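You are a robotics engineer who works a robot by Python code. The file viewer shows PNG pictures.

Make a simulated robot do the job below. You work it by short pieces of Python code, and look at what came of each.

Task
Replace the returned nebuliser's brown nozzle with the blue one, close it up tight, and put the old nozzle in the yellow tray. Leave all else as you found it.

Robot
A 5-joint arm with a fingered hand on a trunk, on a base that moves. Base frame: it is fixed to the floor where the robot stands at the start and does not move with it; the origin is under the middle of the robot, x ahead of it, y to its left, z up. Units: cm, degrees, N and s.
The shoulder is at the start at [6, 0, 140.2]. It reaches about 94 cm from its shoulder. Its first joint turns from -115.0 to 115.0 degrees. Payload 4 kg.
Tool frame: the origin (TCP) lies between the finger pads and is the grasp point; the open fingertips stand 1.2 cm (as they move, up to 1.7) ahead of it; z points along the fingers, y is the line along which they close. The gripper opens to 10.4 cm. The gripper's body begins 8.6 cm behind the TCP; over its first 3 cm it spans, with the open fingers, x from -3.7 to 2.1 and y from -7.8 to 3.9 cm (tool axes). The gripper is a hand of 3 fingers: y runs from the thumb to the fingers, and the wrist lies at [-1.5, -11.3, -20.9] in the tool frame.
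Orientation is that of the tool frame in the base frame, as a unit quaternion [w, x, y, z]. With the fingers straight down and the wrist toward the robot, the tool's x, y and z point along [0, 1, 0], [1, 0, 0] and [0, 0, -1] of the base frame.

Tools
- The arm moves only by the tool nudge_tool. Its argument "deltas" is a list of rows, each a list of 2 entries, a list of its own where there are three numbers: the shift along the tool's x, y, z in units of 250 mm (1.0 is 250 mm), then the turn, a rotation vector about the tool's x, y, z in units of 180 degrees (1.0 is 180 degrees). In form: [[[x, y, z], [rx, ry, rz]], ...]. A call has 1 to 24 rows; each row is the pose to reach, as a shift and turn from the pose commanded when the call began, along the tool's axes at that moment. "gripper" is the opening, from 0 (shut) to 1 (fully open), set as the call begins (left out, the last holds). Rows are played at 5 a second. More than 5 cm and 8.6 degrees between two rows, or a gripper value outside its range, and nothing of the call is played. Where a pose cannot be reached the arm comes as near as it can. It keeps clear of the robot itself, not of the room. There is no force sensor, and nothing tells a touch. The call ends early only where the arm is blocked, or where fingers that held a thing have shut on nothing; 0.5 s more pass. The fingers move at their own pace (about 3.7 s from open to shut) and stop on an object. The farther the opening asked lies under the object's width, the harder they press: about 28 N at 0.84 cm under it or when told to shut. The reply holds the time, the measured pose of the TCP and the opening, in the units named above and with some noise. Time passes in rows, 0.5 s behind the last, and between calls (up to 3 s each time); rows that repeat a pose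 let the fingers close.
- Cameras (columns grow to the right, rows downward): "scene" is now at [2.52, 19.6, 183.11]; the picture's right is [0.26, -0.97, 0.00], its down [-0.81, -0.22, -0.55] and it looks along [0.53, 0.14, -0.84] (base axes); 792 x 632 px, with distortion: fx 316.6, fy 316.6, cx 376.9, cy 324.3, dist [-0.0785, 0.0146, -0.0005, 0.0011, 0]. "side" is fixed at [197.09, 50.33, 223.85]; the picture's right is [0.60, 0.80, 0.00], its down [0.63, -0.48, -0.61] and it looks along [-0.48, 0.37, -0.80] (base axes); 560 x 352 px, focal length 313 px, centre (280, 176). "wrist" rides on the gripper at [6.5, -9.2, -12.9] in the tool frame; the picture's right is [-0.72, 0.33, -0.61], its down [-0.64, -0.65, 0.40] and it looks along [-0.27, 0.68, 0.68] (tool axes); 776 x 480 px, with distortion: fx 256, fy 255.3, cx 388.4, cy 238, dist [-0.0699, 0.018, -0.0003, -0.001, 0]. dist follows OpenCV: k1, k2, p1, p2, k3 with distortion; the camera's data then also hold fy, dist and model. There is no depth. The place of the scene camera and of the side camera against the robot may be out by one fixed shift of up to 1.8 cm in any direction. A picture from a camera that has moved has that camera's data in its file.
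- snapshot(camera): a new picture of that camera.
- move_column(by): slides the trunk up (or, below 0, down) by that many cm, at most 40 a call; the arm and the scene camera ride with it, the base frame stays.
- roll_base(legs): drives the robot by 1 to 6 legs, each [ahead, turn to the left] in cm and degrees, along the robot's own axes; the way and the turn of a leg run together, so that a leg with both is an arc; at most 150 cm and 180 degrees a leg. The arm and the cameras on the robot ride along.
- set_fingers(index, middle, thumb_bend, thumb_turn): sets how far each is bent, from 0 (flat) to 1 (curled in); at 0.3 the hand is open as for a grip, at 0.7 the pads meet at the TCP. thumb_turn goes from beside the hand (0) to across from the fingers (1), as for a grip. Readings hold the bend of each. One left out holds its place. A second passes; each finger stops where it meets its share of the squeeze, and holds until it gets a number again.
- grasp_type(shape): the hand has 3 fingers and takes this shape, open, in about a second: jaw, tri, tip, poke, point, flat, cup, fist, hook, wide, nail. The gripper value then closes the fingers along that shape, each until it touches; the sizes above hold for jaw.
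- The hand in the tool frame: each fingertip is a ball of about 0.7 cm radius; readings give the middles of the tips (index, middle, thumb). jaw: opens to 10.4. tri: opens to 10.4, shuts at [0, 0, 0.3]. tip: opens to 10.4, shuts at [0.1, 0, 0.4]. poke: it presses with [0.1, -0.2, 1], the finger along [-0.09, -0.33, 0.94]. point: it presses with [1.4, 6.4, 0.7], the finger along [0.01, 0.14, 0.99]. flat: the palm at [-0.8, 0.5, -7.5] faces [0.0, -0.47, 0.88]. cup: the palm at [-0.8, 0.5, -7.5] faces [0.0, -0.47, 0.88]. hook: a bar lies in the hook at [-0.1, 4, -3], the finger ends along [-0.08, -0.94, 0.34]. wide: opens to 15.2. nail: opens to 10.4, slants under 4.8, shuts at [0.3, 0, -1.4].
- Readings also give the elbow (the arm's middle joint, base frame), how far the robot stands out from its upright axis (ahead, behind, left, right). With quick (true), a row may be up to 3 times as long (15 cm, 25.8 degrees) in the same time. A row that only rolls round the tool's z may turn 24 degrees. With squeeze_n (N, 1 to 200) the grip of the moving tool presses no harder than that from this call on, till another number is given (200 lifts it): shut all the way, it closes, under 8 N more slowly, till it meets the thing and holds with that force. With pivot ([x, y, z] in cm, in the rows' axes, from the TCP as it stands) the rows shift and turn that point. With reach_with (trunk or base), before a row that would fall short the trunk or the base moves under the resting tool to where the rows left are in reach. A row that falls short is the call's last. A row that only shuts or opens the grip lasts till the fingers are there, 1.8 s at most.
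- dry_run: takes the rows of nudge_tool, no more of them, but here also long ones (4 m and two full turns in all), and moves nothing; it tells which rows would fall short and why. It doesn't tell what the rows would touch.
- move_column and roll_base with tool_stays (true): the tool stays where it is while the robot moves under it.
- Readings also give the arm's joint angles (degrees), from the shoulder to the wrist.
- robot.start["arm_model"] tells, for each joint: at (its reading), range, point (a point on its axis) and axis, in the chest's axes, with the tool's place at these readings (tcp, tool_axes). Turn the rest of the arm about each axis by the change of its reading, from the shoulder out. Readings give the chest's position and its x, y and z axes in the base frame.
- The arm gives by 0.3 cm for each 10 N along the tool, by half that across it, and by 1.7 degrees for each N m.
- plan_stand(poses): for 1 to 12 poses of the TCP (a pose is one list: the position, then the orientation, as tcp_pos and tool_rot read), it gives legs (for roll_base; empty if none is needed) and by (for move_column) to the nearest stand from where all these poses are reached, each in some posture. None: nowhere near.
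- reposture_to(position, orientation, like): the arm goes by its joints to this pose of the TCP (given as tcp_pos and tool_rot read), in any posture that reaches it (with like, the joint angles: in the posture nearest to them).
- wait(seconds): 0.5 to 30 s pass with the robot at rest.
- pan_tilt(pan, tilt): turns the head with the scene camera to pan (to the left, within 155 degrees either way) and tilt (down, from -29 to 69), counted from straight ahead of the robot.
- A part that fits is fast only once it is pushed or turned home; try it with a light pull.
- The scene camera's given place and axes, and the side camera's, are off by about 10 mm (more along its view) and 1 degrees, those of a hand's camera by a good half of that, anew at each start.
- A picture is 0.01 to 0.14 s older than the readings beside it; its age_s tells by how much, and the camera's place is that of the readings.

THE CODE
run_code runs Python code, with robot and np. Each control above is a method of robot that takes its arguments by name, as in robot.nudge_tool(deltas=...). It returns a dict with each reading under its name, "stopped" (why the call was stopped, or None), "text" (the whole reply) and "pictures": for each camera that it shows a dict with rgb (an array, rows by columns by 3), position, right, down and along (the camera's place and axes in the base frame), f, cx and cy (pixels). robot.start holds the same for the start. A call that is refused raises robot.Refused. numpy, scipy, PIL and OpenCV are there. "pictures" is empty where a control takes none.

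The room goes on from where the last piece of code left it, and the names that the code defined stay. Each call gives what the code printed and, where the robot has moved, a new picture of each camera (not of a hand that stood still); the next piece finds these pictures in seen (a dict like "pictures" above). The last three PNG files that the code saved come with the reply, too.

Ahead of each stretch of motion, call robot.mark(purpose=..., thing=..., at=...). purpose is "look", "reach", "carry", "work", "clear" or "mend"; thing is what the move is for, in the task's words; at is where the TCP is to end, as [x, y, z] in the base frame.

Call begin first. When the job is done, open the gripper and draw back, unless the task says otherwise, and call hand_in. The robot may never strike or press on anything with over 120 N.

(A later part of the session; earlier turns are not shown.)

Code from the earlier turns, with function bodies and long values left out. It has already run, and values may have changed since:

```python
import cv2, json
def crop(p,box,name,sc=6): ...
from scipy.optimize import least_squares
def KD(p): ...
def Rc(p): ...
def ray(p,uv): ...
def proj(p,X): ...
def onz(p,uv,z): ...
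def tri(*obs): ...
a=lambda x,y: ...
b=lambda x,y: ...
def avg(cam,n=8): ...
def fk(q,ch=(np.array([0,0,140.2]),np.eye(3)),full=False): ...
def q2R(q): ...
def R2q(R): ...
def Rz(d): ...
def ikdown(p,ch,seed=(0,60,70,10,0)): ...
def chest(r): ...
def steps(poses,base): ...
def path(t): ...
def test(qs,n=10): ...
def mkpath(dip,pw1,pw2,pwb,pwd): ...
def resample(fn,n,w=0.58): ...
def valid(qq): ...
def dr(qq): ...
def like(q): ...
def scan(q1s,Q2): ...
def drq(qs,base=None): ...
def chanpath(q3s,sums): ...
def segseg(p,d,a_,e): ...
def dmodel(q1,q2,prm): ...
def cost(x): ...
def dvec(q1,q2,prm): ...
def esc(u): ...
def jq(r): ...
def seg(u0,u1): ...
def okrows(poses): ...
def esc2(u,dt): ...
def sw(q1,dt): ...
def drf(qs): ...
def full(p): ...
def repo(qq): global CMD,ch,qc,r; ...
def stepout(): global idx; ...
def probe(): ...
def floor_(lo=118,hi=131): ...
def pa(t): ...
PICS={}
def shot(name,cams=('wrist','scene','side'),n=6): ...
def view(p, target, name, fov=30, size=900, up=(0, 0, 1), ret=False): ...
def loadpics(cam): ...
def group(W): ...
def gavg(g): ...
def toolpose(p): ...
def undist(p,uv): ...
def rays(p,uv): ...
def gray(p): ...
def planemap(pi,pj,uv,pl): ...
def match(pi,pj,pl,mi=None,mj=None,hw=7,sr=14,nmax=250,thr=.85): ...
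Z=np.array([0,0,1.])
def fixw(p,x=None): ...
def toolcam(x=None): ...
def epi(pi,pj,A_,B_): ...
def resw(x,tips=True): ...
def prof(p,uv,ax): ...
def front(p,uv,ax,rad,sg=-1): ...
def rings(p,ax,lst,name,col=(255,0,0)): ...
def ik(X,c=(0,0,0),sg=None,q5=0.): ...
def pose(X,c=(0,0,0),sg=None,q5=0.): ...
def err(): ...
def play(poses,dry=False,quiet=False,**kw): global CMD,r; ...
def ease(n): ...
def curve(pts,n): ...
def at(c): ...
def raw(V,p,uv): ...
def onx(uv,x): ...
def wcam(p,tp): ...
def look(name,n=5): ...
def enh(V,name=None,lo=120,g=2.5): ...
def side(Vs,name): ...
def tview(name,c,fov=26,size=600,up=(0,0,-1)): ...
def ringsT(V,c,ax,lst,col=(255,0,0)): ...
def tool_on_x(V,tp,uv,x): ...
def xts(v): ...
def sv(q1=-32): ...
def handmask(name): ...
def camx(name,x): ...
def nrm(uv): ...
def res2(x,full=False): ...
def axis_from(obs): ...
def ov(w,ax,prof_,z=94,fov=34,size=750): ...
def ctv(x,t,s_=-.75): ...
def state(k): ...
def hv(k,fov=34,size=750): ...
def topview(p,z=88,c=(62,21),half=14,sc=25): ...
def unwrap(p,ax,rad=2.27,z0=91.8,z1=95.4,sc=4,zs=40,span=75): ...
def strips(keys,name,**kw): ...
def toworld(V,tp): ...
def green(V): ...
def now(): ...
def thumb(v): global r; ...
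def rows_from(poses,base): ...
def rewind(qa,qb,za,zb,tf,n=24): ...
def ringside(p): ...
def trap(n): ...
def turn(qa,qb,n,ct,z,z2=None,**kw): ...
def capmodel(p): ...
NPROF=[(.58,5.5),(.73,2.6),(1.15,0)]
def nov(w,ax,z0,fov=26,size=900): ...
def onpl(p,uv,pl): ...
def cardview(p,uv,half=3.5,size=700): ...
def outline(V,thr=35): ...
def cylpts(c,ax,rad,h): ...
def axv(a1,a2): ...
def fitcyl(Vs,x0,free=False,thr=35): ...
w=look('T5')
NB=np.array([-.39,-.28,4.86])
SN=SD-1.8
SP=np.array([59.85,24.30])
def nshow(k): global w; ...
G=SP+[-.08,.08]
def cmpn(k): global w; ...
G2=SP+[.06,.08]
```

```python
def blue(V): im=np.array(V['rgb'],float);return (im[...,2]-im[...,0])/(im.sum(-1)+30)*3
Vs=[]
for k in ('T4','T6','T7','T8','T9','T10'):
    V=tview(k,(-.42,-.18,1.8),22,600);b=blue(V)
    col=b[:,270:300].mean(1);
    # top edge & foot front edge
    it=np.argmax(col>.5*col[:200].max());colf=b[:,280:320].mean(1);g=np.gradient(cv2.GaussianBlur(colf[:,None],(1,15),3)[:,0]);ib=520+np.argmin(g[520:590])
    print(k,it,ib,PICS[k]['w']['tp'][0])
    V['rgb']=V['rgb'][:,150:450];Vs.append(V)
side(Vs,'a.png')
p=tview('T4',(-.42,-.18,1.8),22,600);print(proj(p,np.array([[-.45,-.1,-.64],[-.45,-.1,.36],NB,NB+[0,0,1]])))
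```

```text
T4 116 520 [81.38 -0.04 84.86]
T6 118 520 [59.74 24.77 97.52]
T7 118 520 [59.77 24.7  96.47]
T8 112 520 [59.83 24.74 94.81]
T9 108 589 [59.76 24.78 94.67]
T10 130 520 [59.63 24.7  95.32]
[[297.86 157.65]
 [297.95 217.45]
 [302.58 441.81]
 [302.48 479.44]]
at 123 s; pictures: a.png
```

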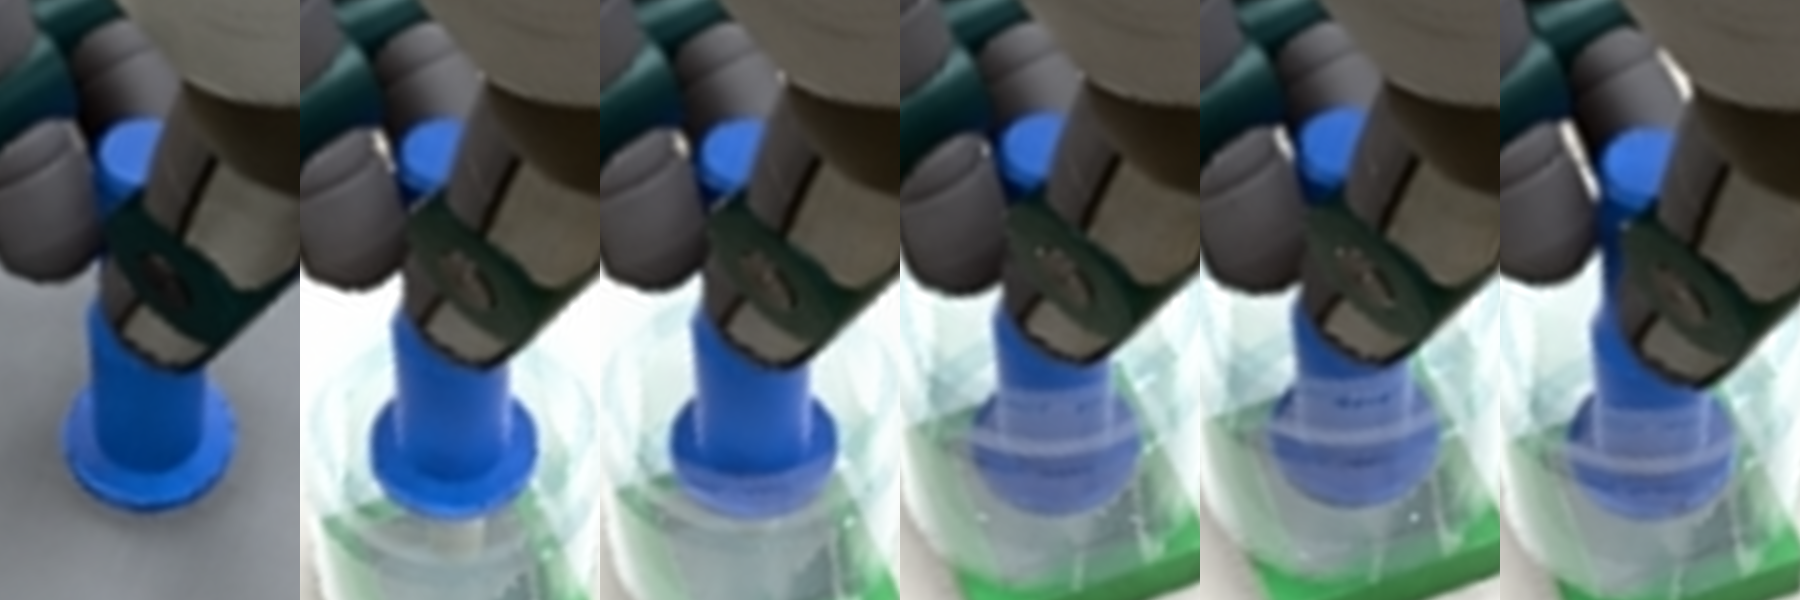

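```python
G2=SP+[.12,.08]
play([pose([*G2,z],NB,SN) for z in (90.75,91.0)])
cmpn('T11')
side([dict(rgb=tview(k,(-.42,-.18,1.8),22,600)['rgb'][:,100:500]) for k in ('T7','T9','T10','T11')],'c.png')
```

```text
t 123.3 tcp [59.87 24.78 95.87] err [-0.13 -0.11 -0.01] [-0.12 -0.16  0.23] open 0.51 [[0.66, 0.57, 0.42], [-1.09, 0.87, 0.46], [0.05, -1.29, 0.3]] [0.7, 0.68, 0.66, 1.0] [-32.2  42.4 133.9 -35.1  -0.3]
foot [59.85 24.26 91.  ]
at 123 s; pictures: scene, wrist, side, b.png, a.png, c.png
```

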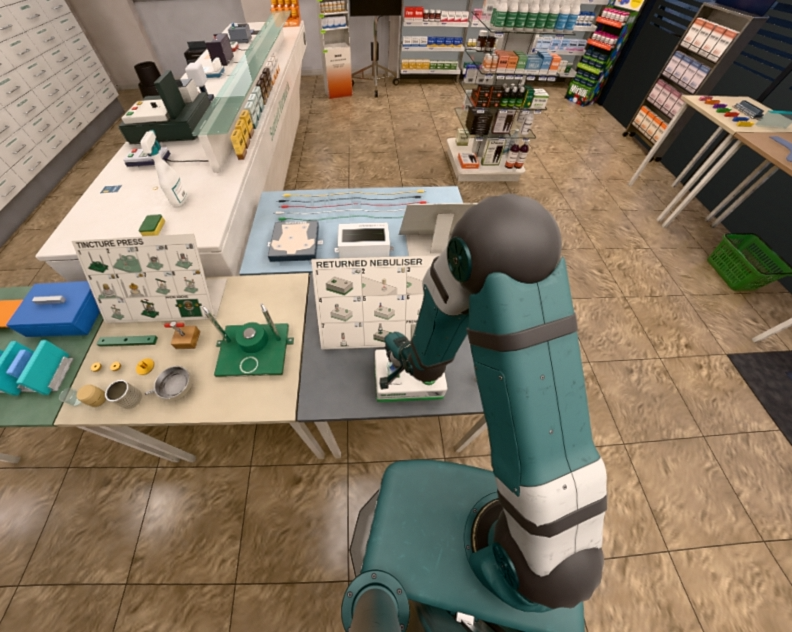

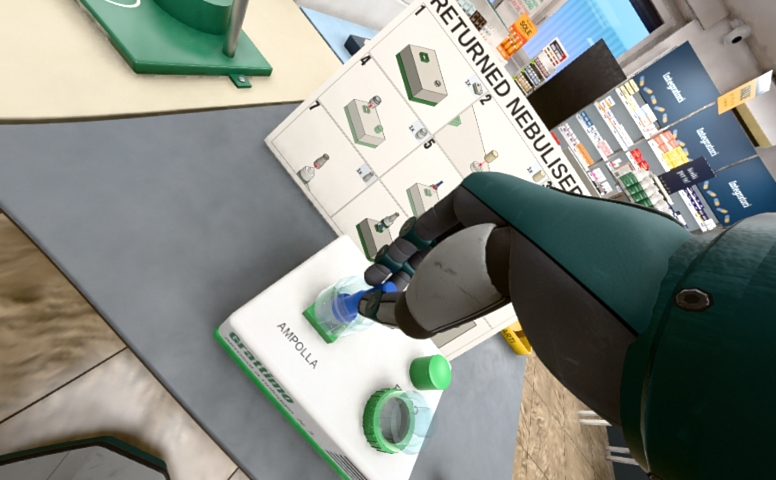

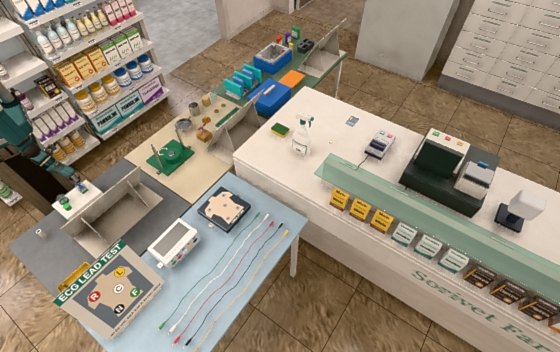

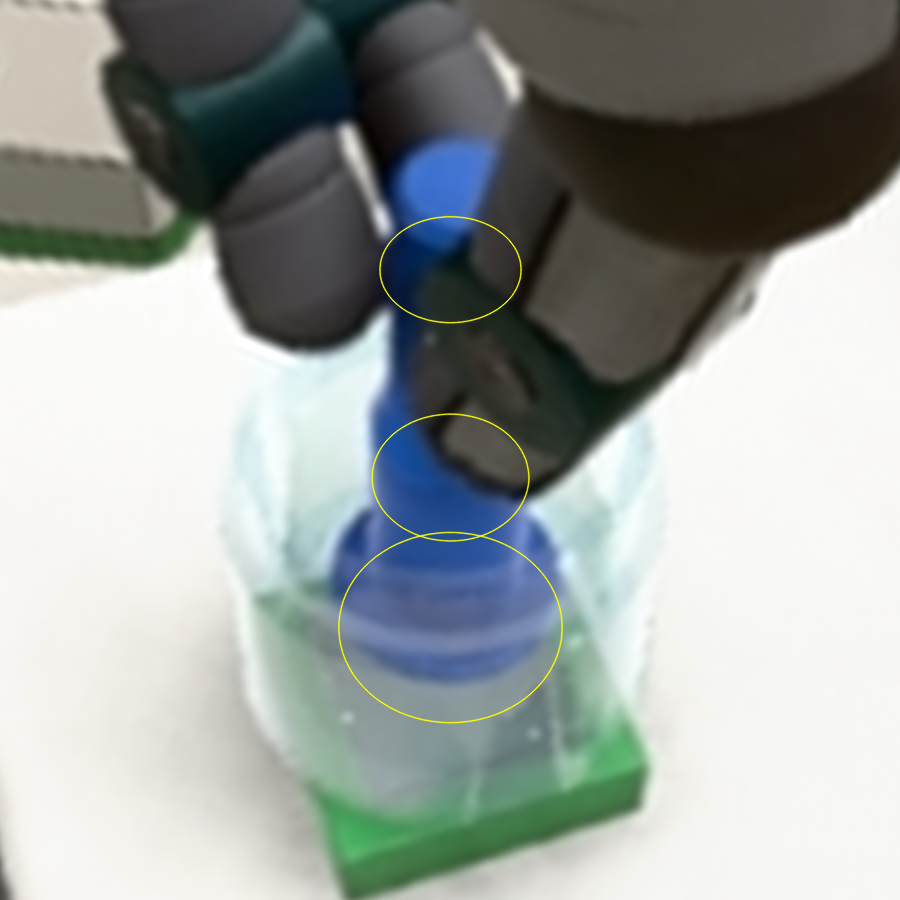

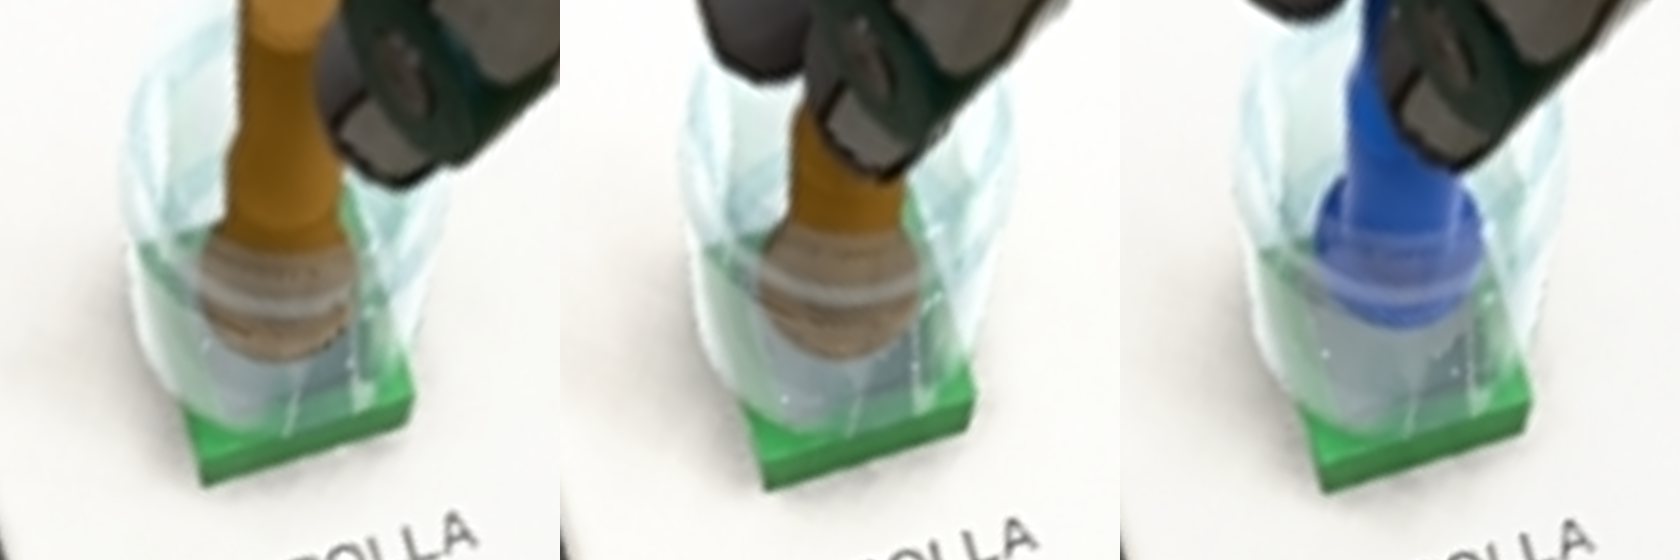

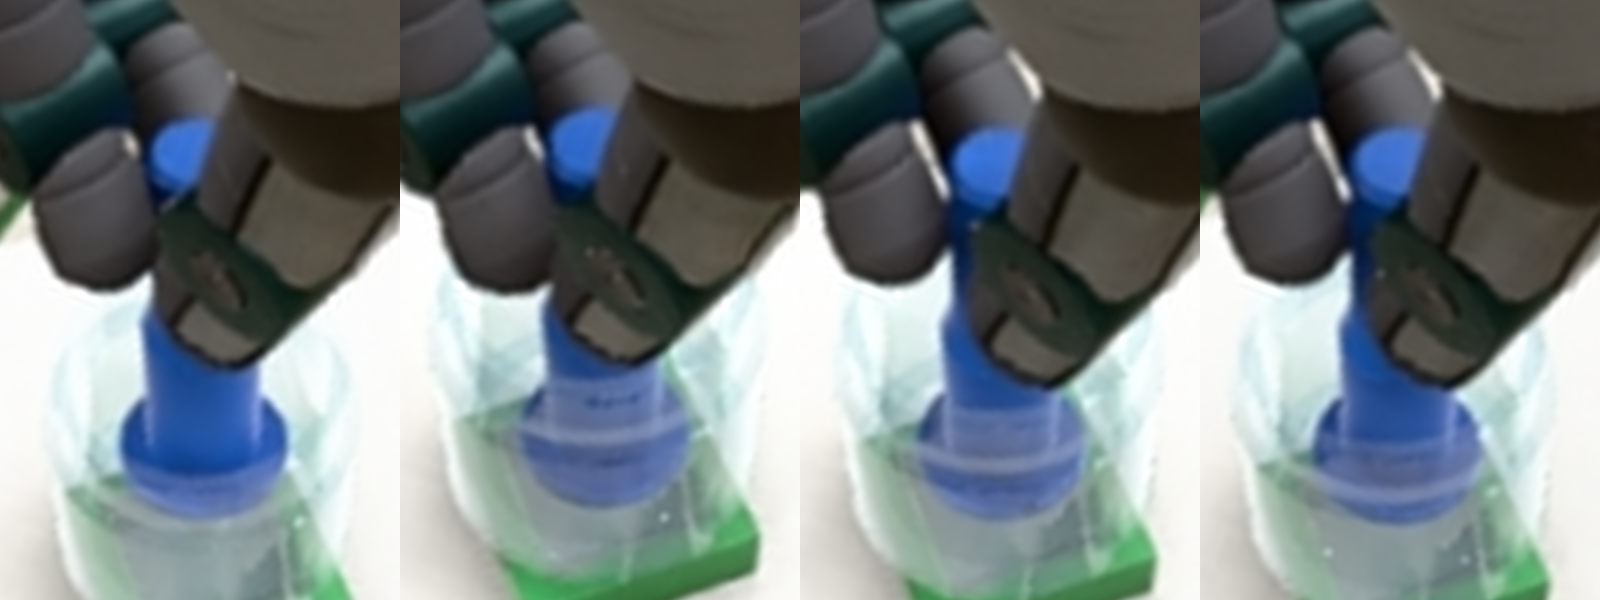

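```python
A_=np.array([78.3,9.7,80.]);B_=np.array([92.3,14,106.5]);U_=np.array([-.293,.956,0]);Vv=(B_-A_)/np.linalg.norm(B_-A_)
def cardv(p,sc=30):
    uu,vv=np.meshgrid(np.arange(43,-1,-1/sc),np.arange(31,-1,-1/sc));X=A_+uu.reshape(-1,1)*U_+vv.reshape(-1,1)*Vv
    cc=(X-p['position'])@Rc(p);uv=proj(p,X);uv[(cc[:,2]<0)|(np.linalg.norm(cc[:,:2],axis=1)>2.1*cc[:,2])]=-9;uv=uv.reshape(*uu.shape,2).astype(np.float32)
    return dict(rgb=np.clip(cv2.remap(np.array(p['rgb'],np.float32),uv[...,0],uv[...,1],cv2.INTER_CUBIC),0,255))
for k,n in (('L','a.png'),('V','b.png'),('J','c.png')): side([cardv(wcam(PICS[k]['wrist'],PICS[k]['w']['tp']))],n)
```

```text
at 123 s; pictures: a.png, b.png, c.png
```

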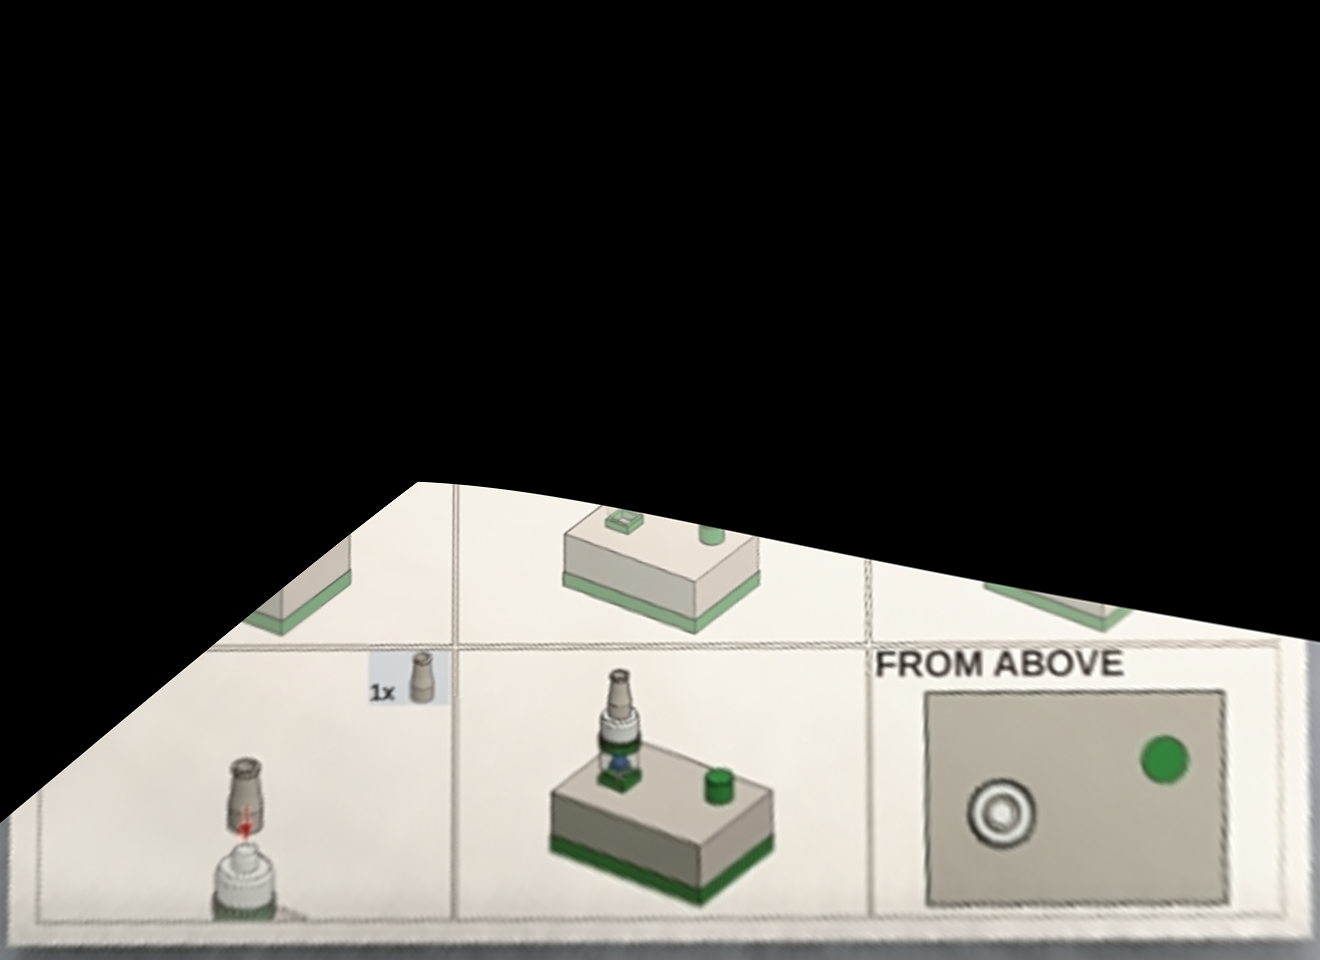

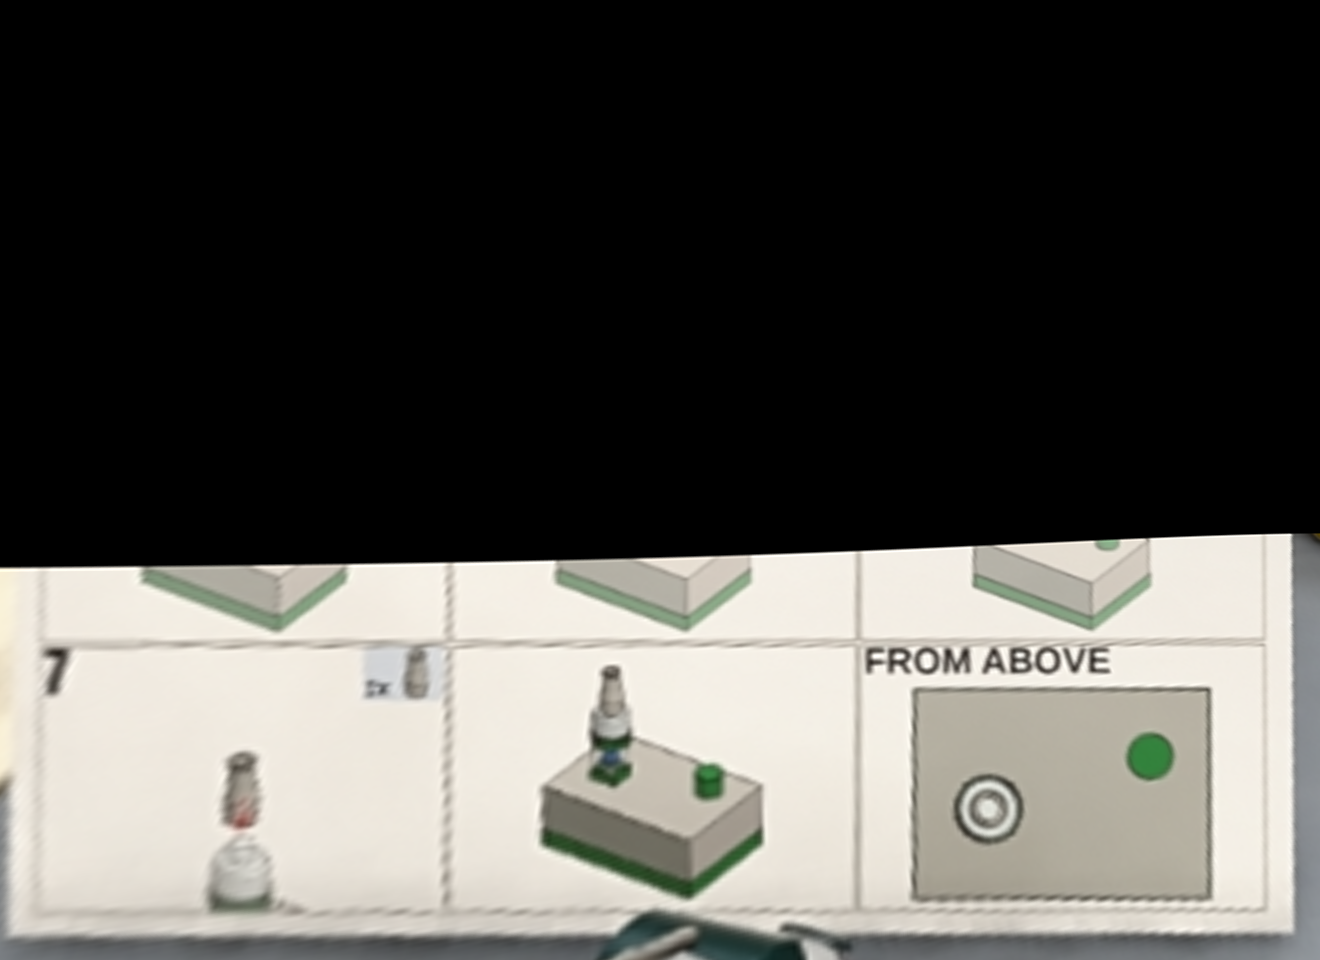

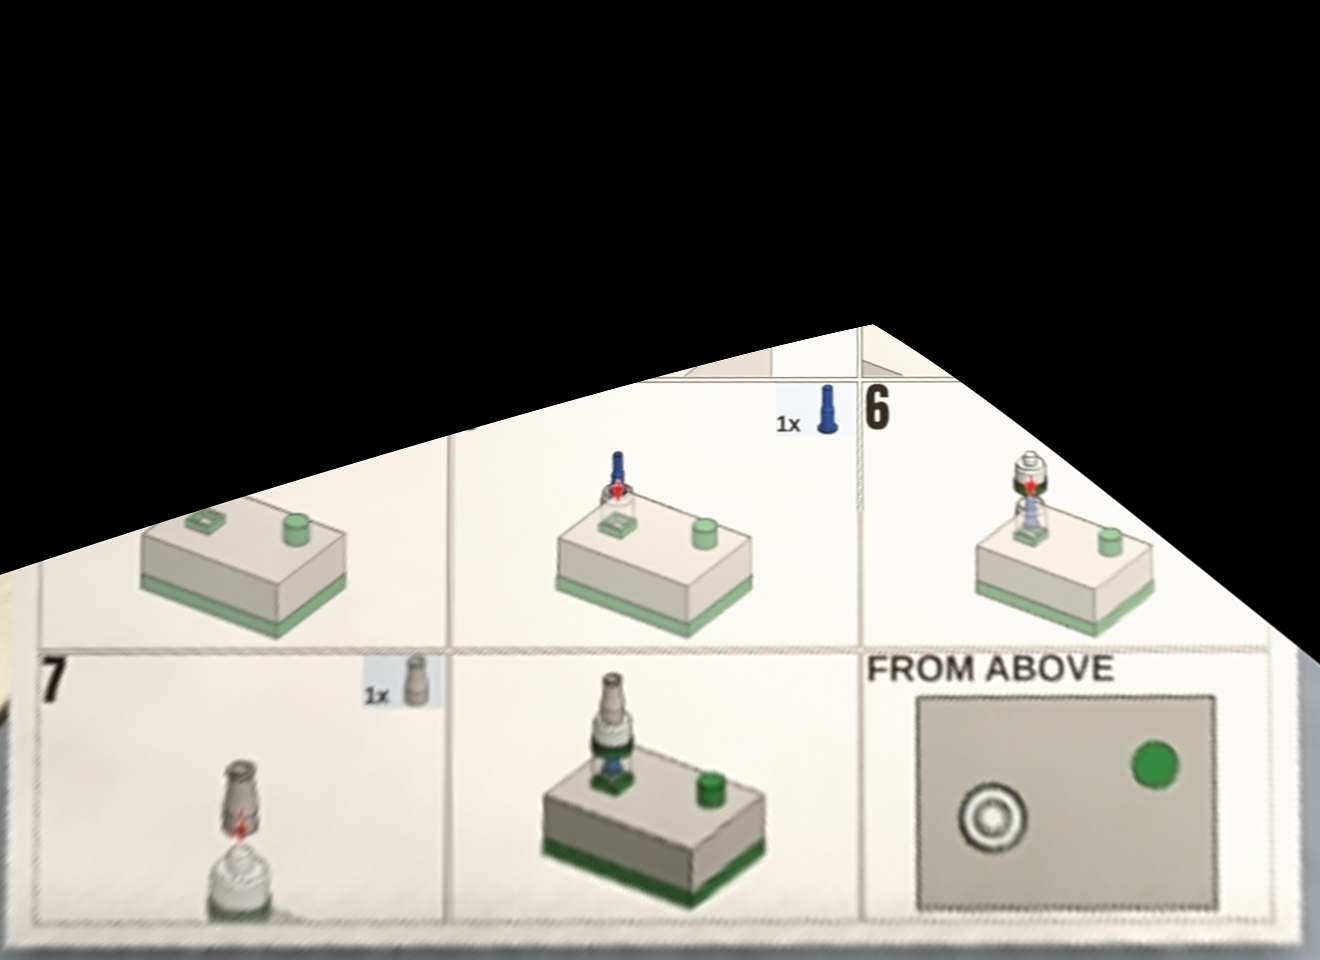

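```python
G=SP+[.1,.08]
robot.mark(purpose='work',thing='blue nozzle',at=pose([*G,89.9],NB,SN)[0].round(1).tolist())
play([pose([*G,z],NB,SN) for z in (91.1,91.4,92.0,92.8,93.3,93.2,92.8)],gripper=0,squeeze_n=18)
nshow('T12')
```

```text
t 125.1 tcp [59.85 24.78 97.67] err [-0.04 -0.06 -0.11] [-0.18 -0.07  0.22] open 0.24 [[0.63, -0.04, 0.2], [-1.15, 1.1, 0.5], [-0.08, -0.85, 0.26]] [0.72, 0.66, 0.68, 1.0] [-32.2  39.1 134.8 -32.6  -0.3]
foot [59.92 24.31 92.7 ] [ 0.01 -0.01  1.  ]
at 125 s; pictures: scene, wrist, side, a.png
```

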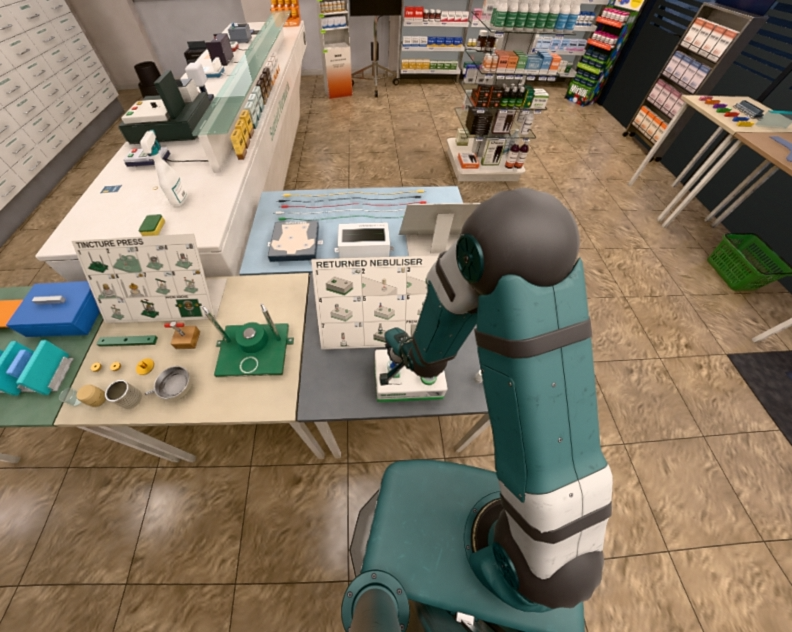

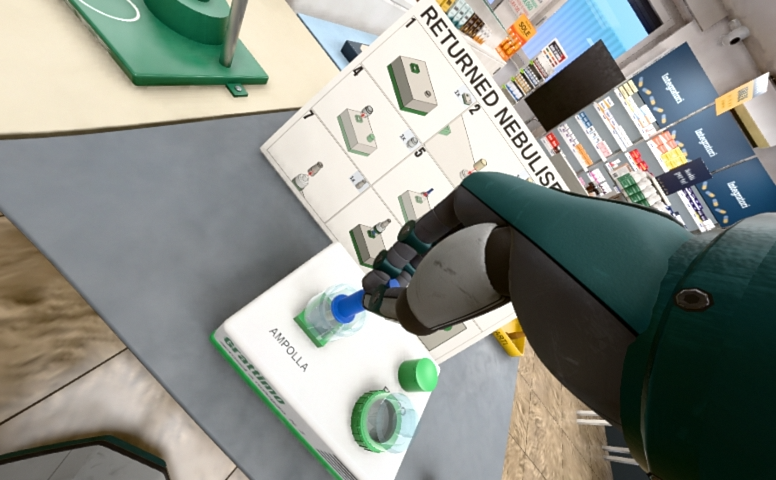

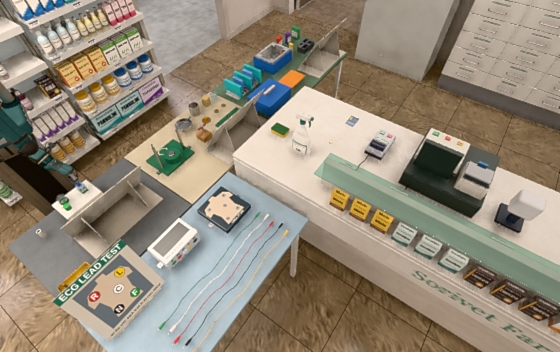

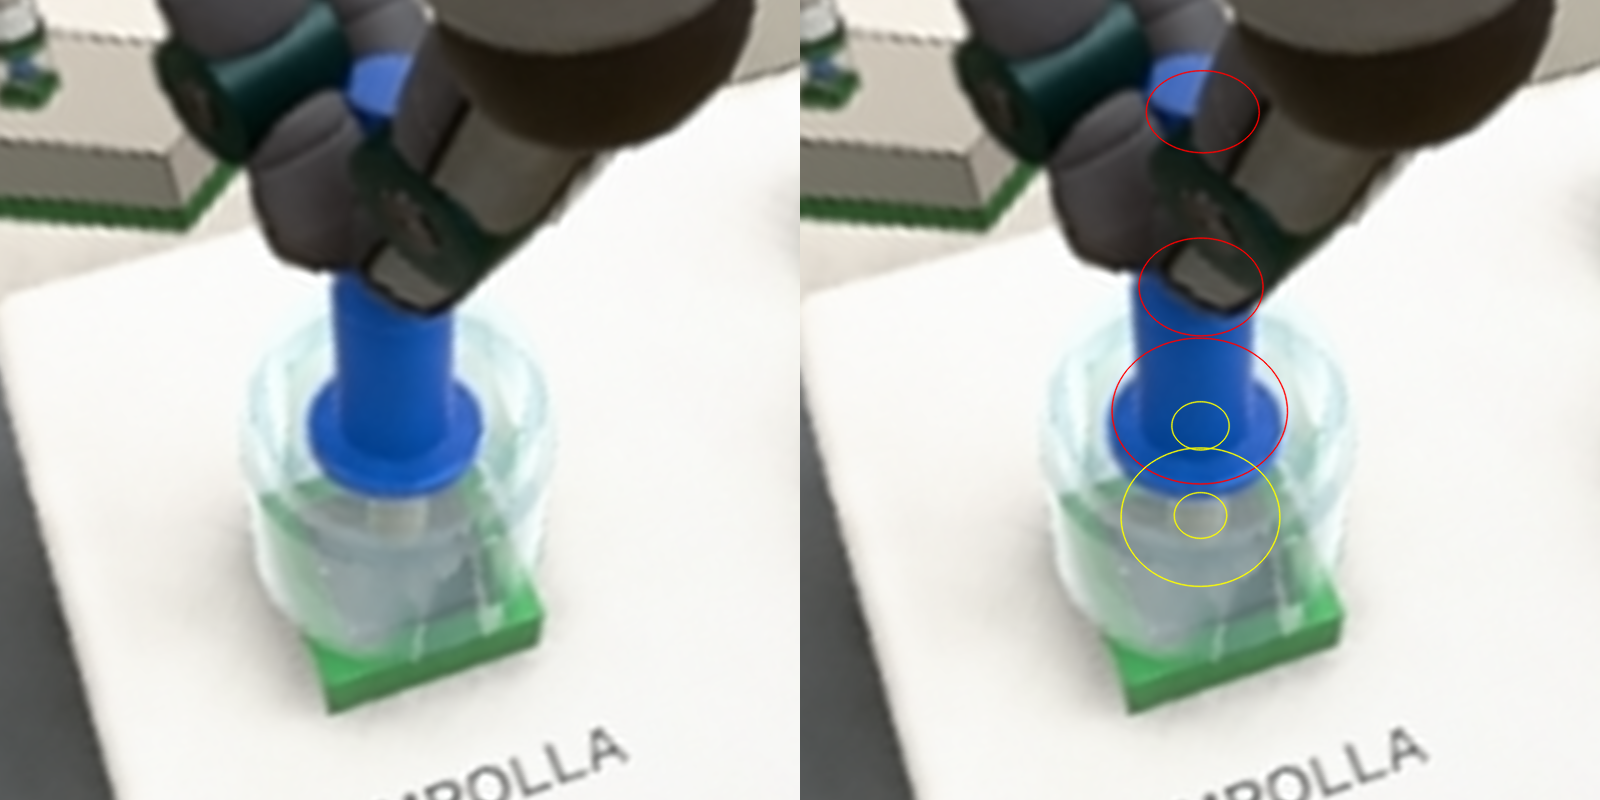

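```python
def nfit(k,zf=4.86):
    V=tview(k,(-.42,-.18,1.8),22,900);return V
V=nfit('T12');V7=nfit('T6')
def nmod(V,F,T): a=np.array(T)-F;return ringsT(V,F,a,[(.55,5.5),(.55,2.6),(.72,2.6),(.72,.2),(1.12,.2),(1.12,0)])
side([nmod(V7,np.array([-.39,-.3,4.86]),[-.45,-.08,-.64]),nmod(V,np.array([-.2,-.44,4.86]),[-.5,.2,-.6])],'a.png')
```

```text
at 125 s; pictures: a.png
```

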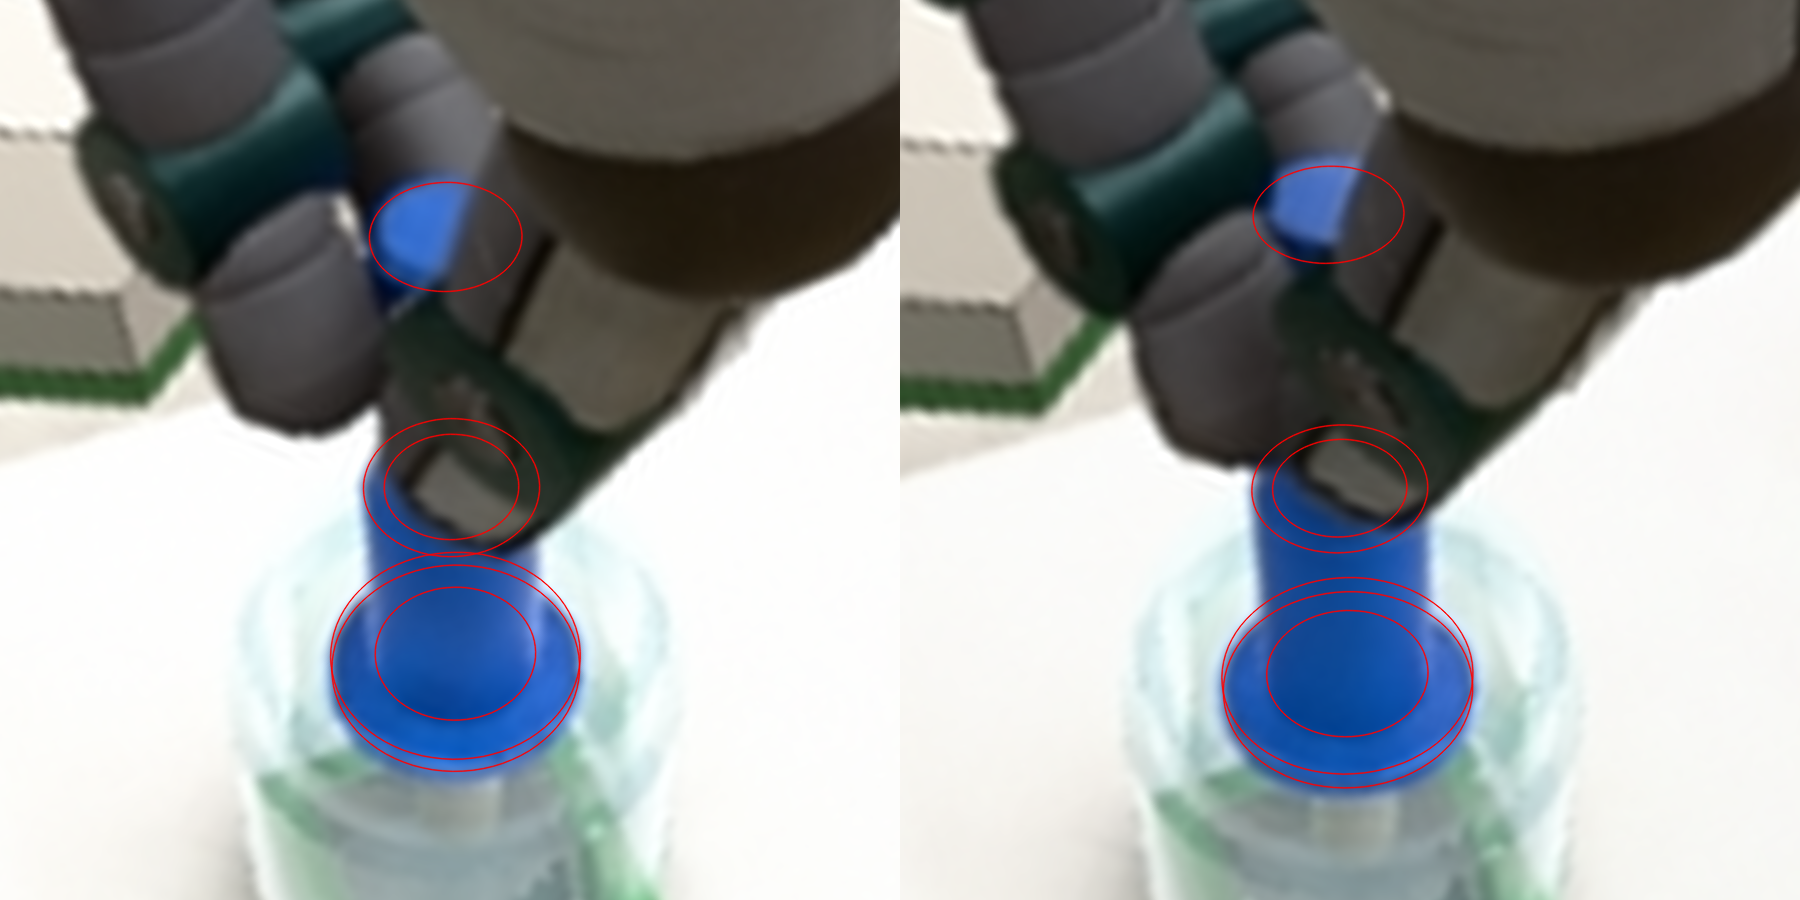

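```python
NB=np.array([-.2,-.44,4.86]);NAx=np.array([-.33,.56,-5.46]);NAx/=np.linalg.norm(NAx)
so=least_squares(lambda v:(pose([*SP,91],NB,v[0],v[1])[1]@NAx)[:2],[140,0]);print(so.x);S2,Q2=so.x
G=SP+[.08,.08];X0=at(NB)
zs=[92.8,92.75,92.6,92.35,92.05,91.7];fr=[.35,.75,1,1,1,1]
play([pose([*(X0[:2]+(G-X0[:2])*f),z],NB,SN+(S2-SN)*f,Q2*f) for z,f in zip(zs,fr)],dry=True)
nshow('T13')
```

```text
[137.04  -5.06]
t 126.7 tcp [59.59 24.74 96.56] err [-0.05 -0.11  0.34] [-0.01 -0.17  0.03] open 0.28 [[0.3, -0.21, 0.06], [-1.04, 1.25, 0.5], [-0.37, -0.95, 0.1]] [0.73, 0.65, 0.68, 1.0] [-32.7  41.6 136.8 -41.5  -5.2]
foot [59.89 24.27 92.04] [-0.  0.  1.]
at 127 s; pictures: scene, wrist, side, a.png
```

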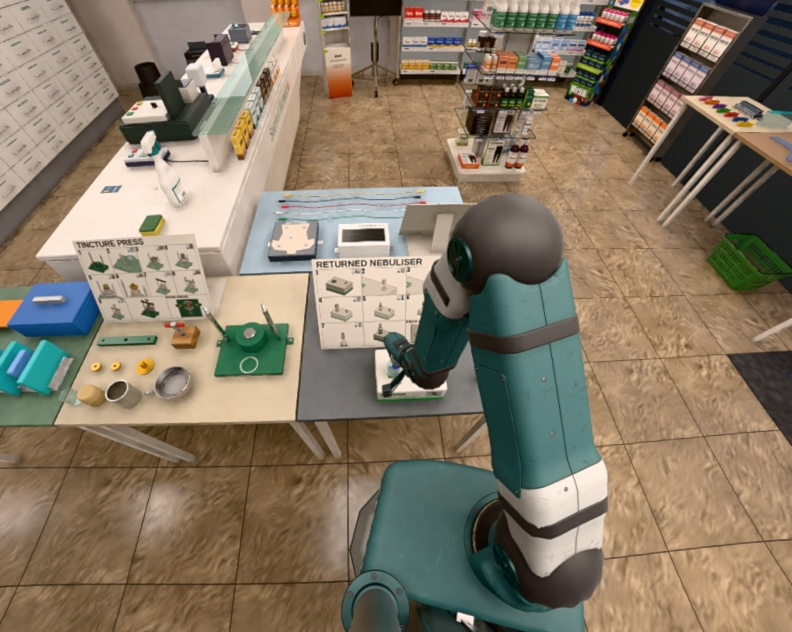

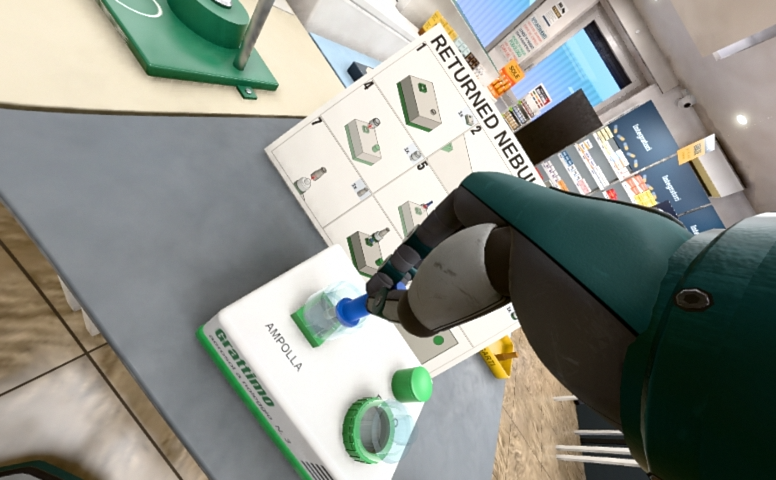

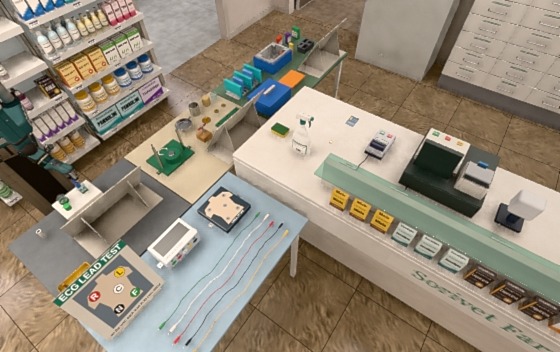

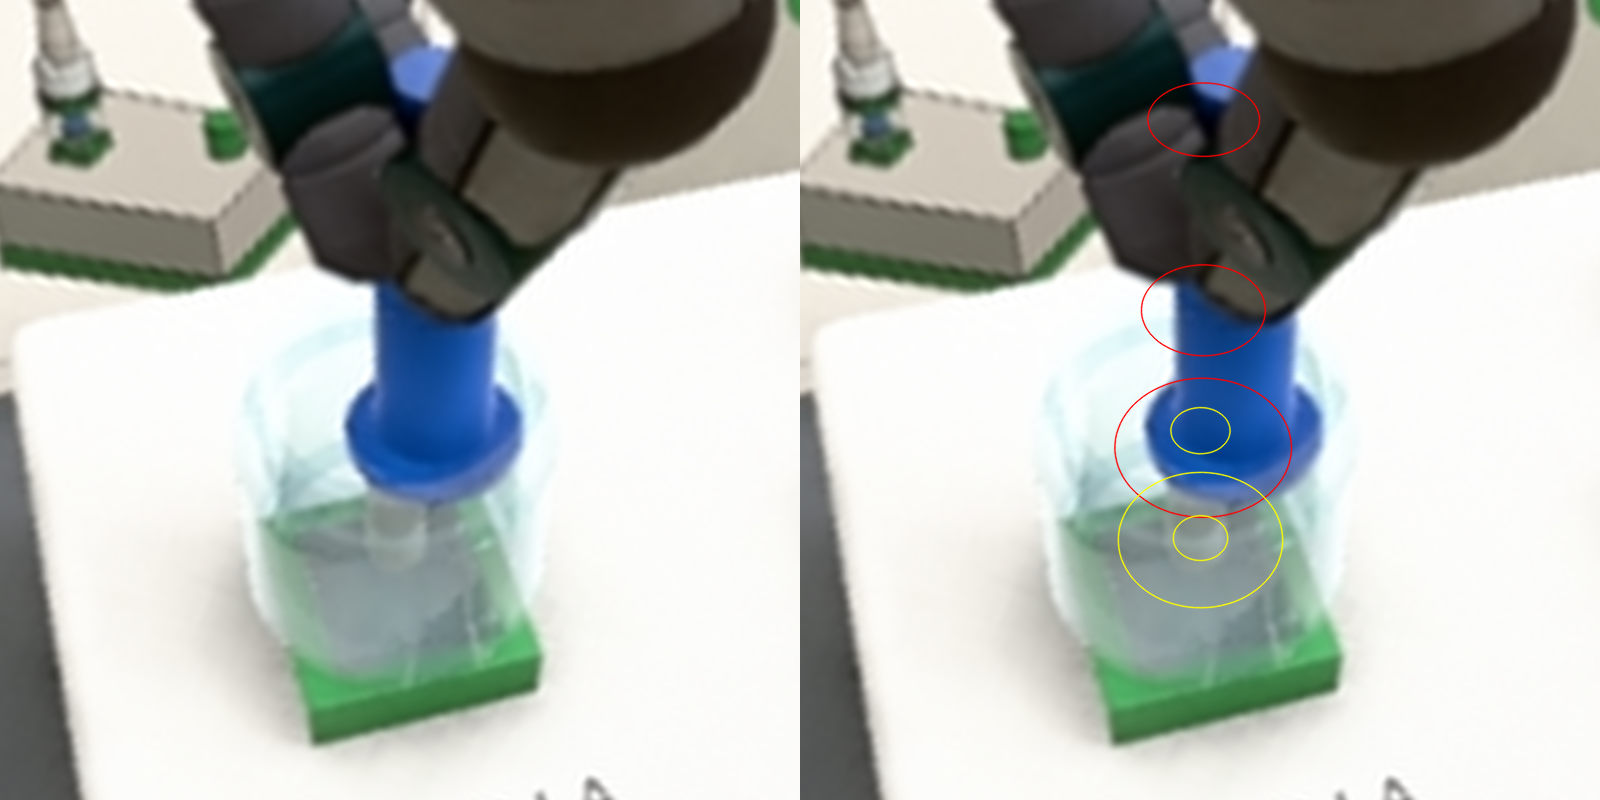

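```python
robot.mark(purpose='mend',thing='blue nozzle',at=pose([*G,89.9],NB,S2,Q2)[0].round(1).tolist())
play([pose([G[0],G[1]+dy,z],NB,S2,Q2) for z,dy in ((92.2,0),(92.6,.1),(92.75,.3))],gripper=0,squeeze_n=7)
nshow('T14')
side([nmod(nfit(k),np.array([-.2,-.44,4.86]),[-.56,.16,-.6]) for k in ('T13','T14')],'b.png')
```

```text
t 127.8 tcp [59.59 25.04 97.61] err [-0.04 -0.11 -0.09] [-0.    0.2  -0.22] open 0.23 [[0.56, -0.08, 0.21], [-1.1, 0.99, 0.55], [0.04, -1.19, 0.32]] [0.72, 0.67, 0.68, 1.0] [-33.   40.3 136.8 -39.9  -4.9]
foot [59.87 24.57 92.66] [ 0. -0.  1.]
at 128 s; pictures: scene, wrist, side, a.png, b.png
```

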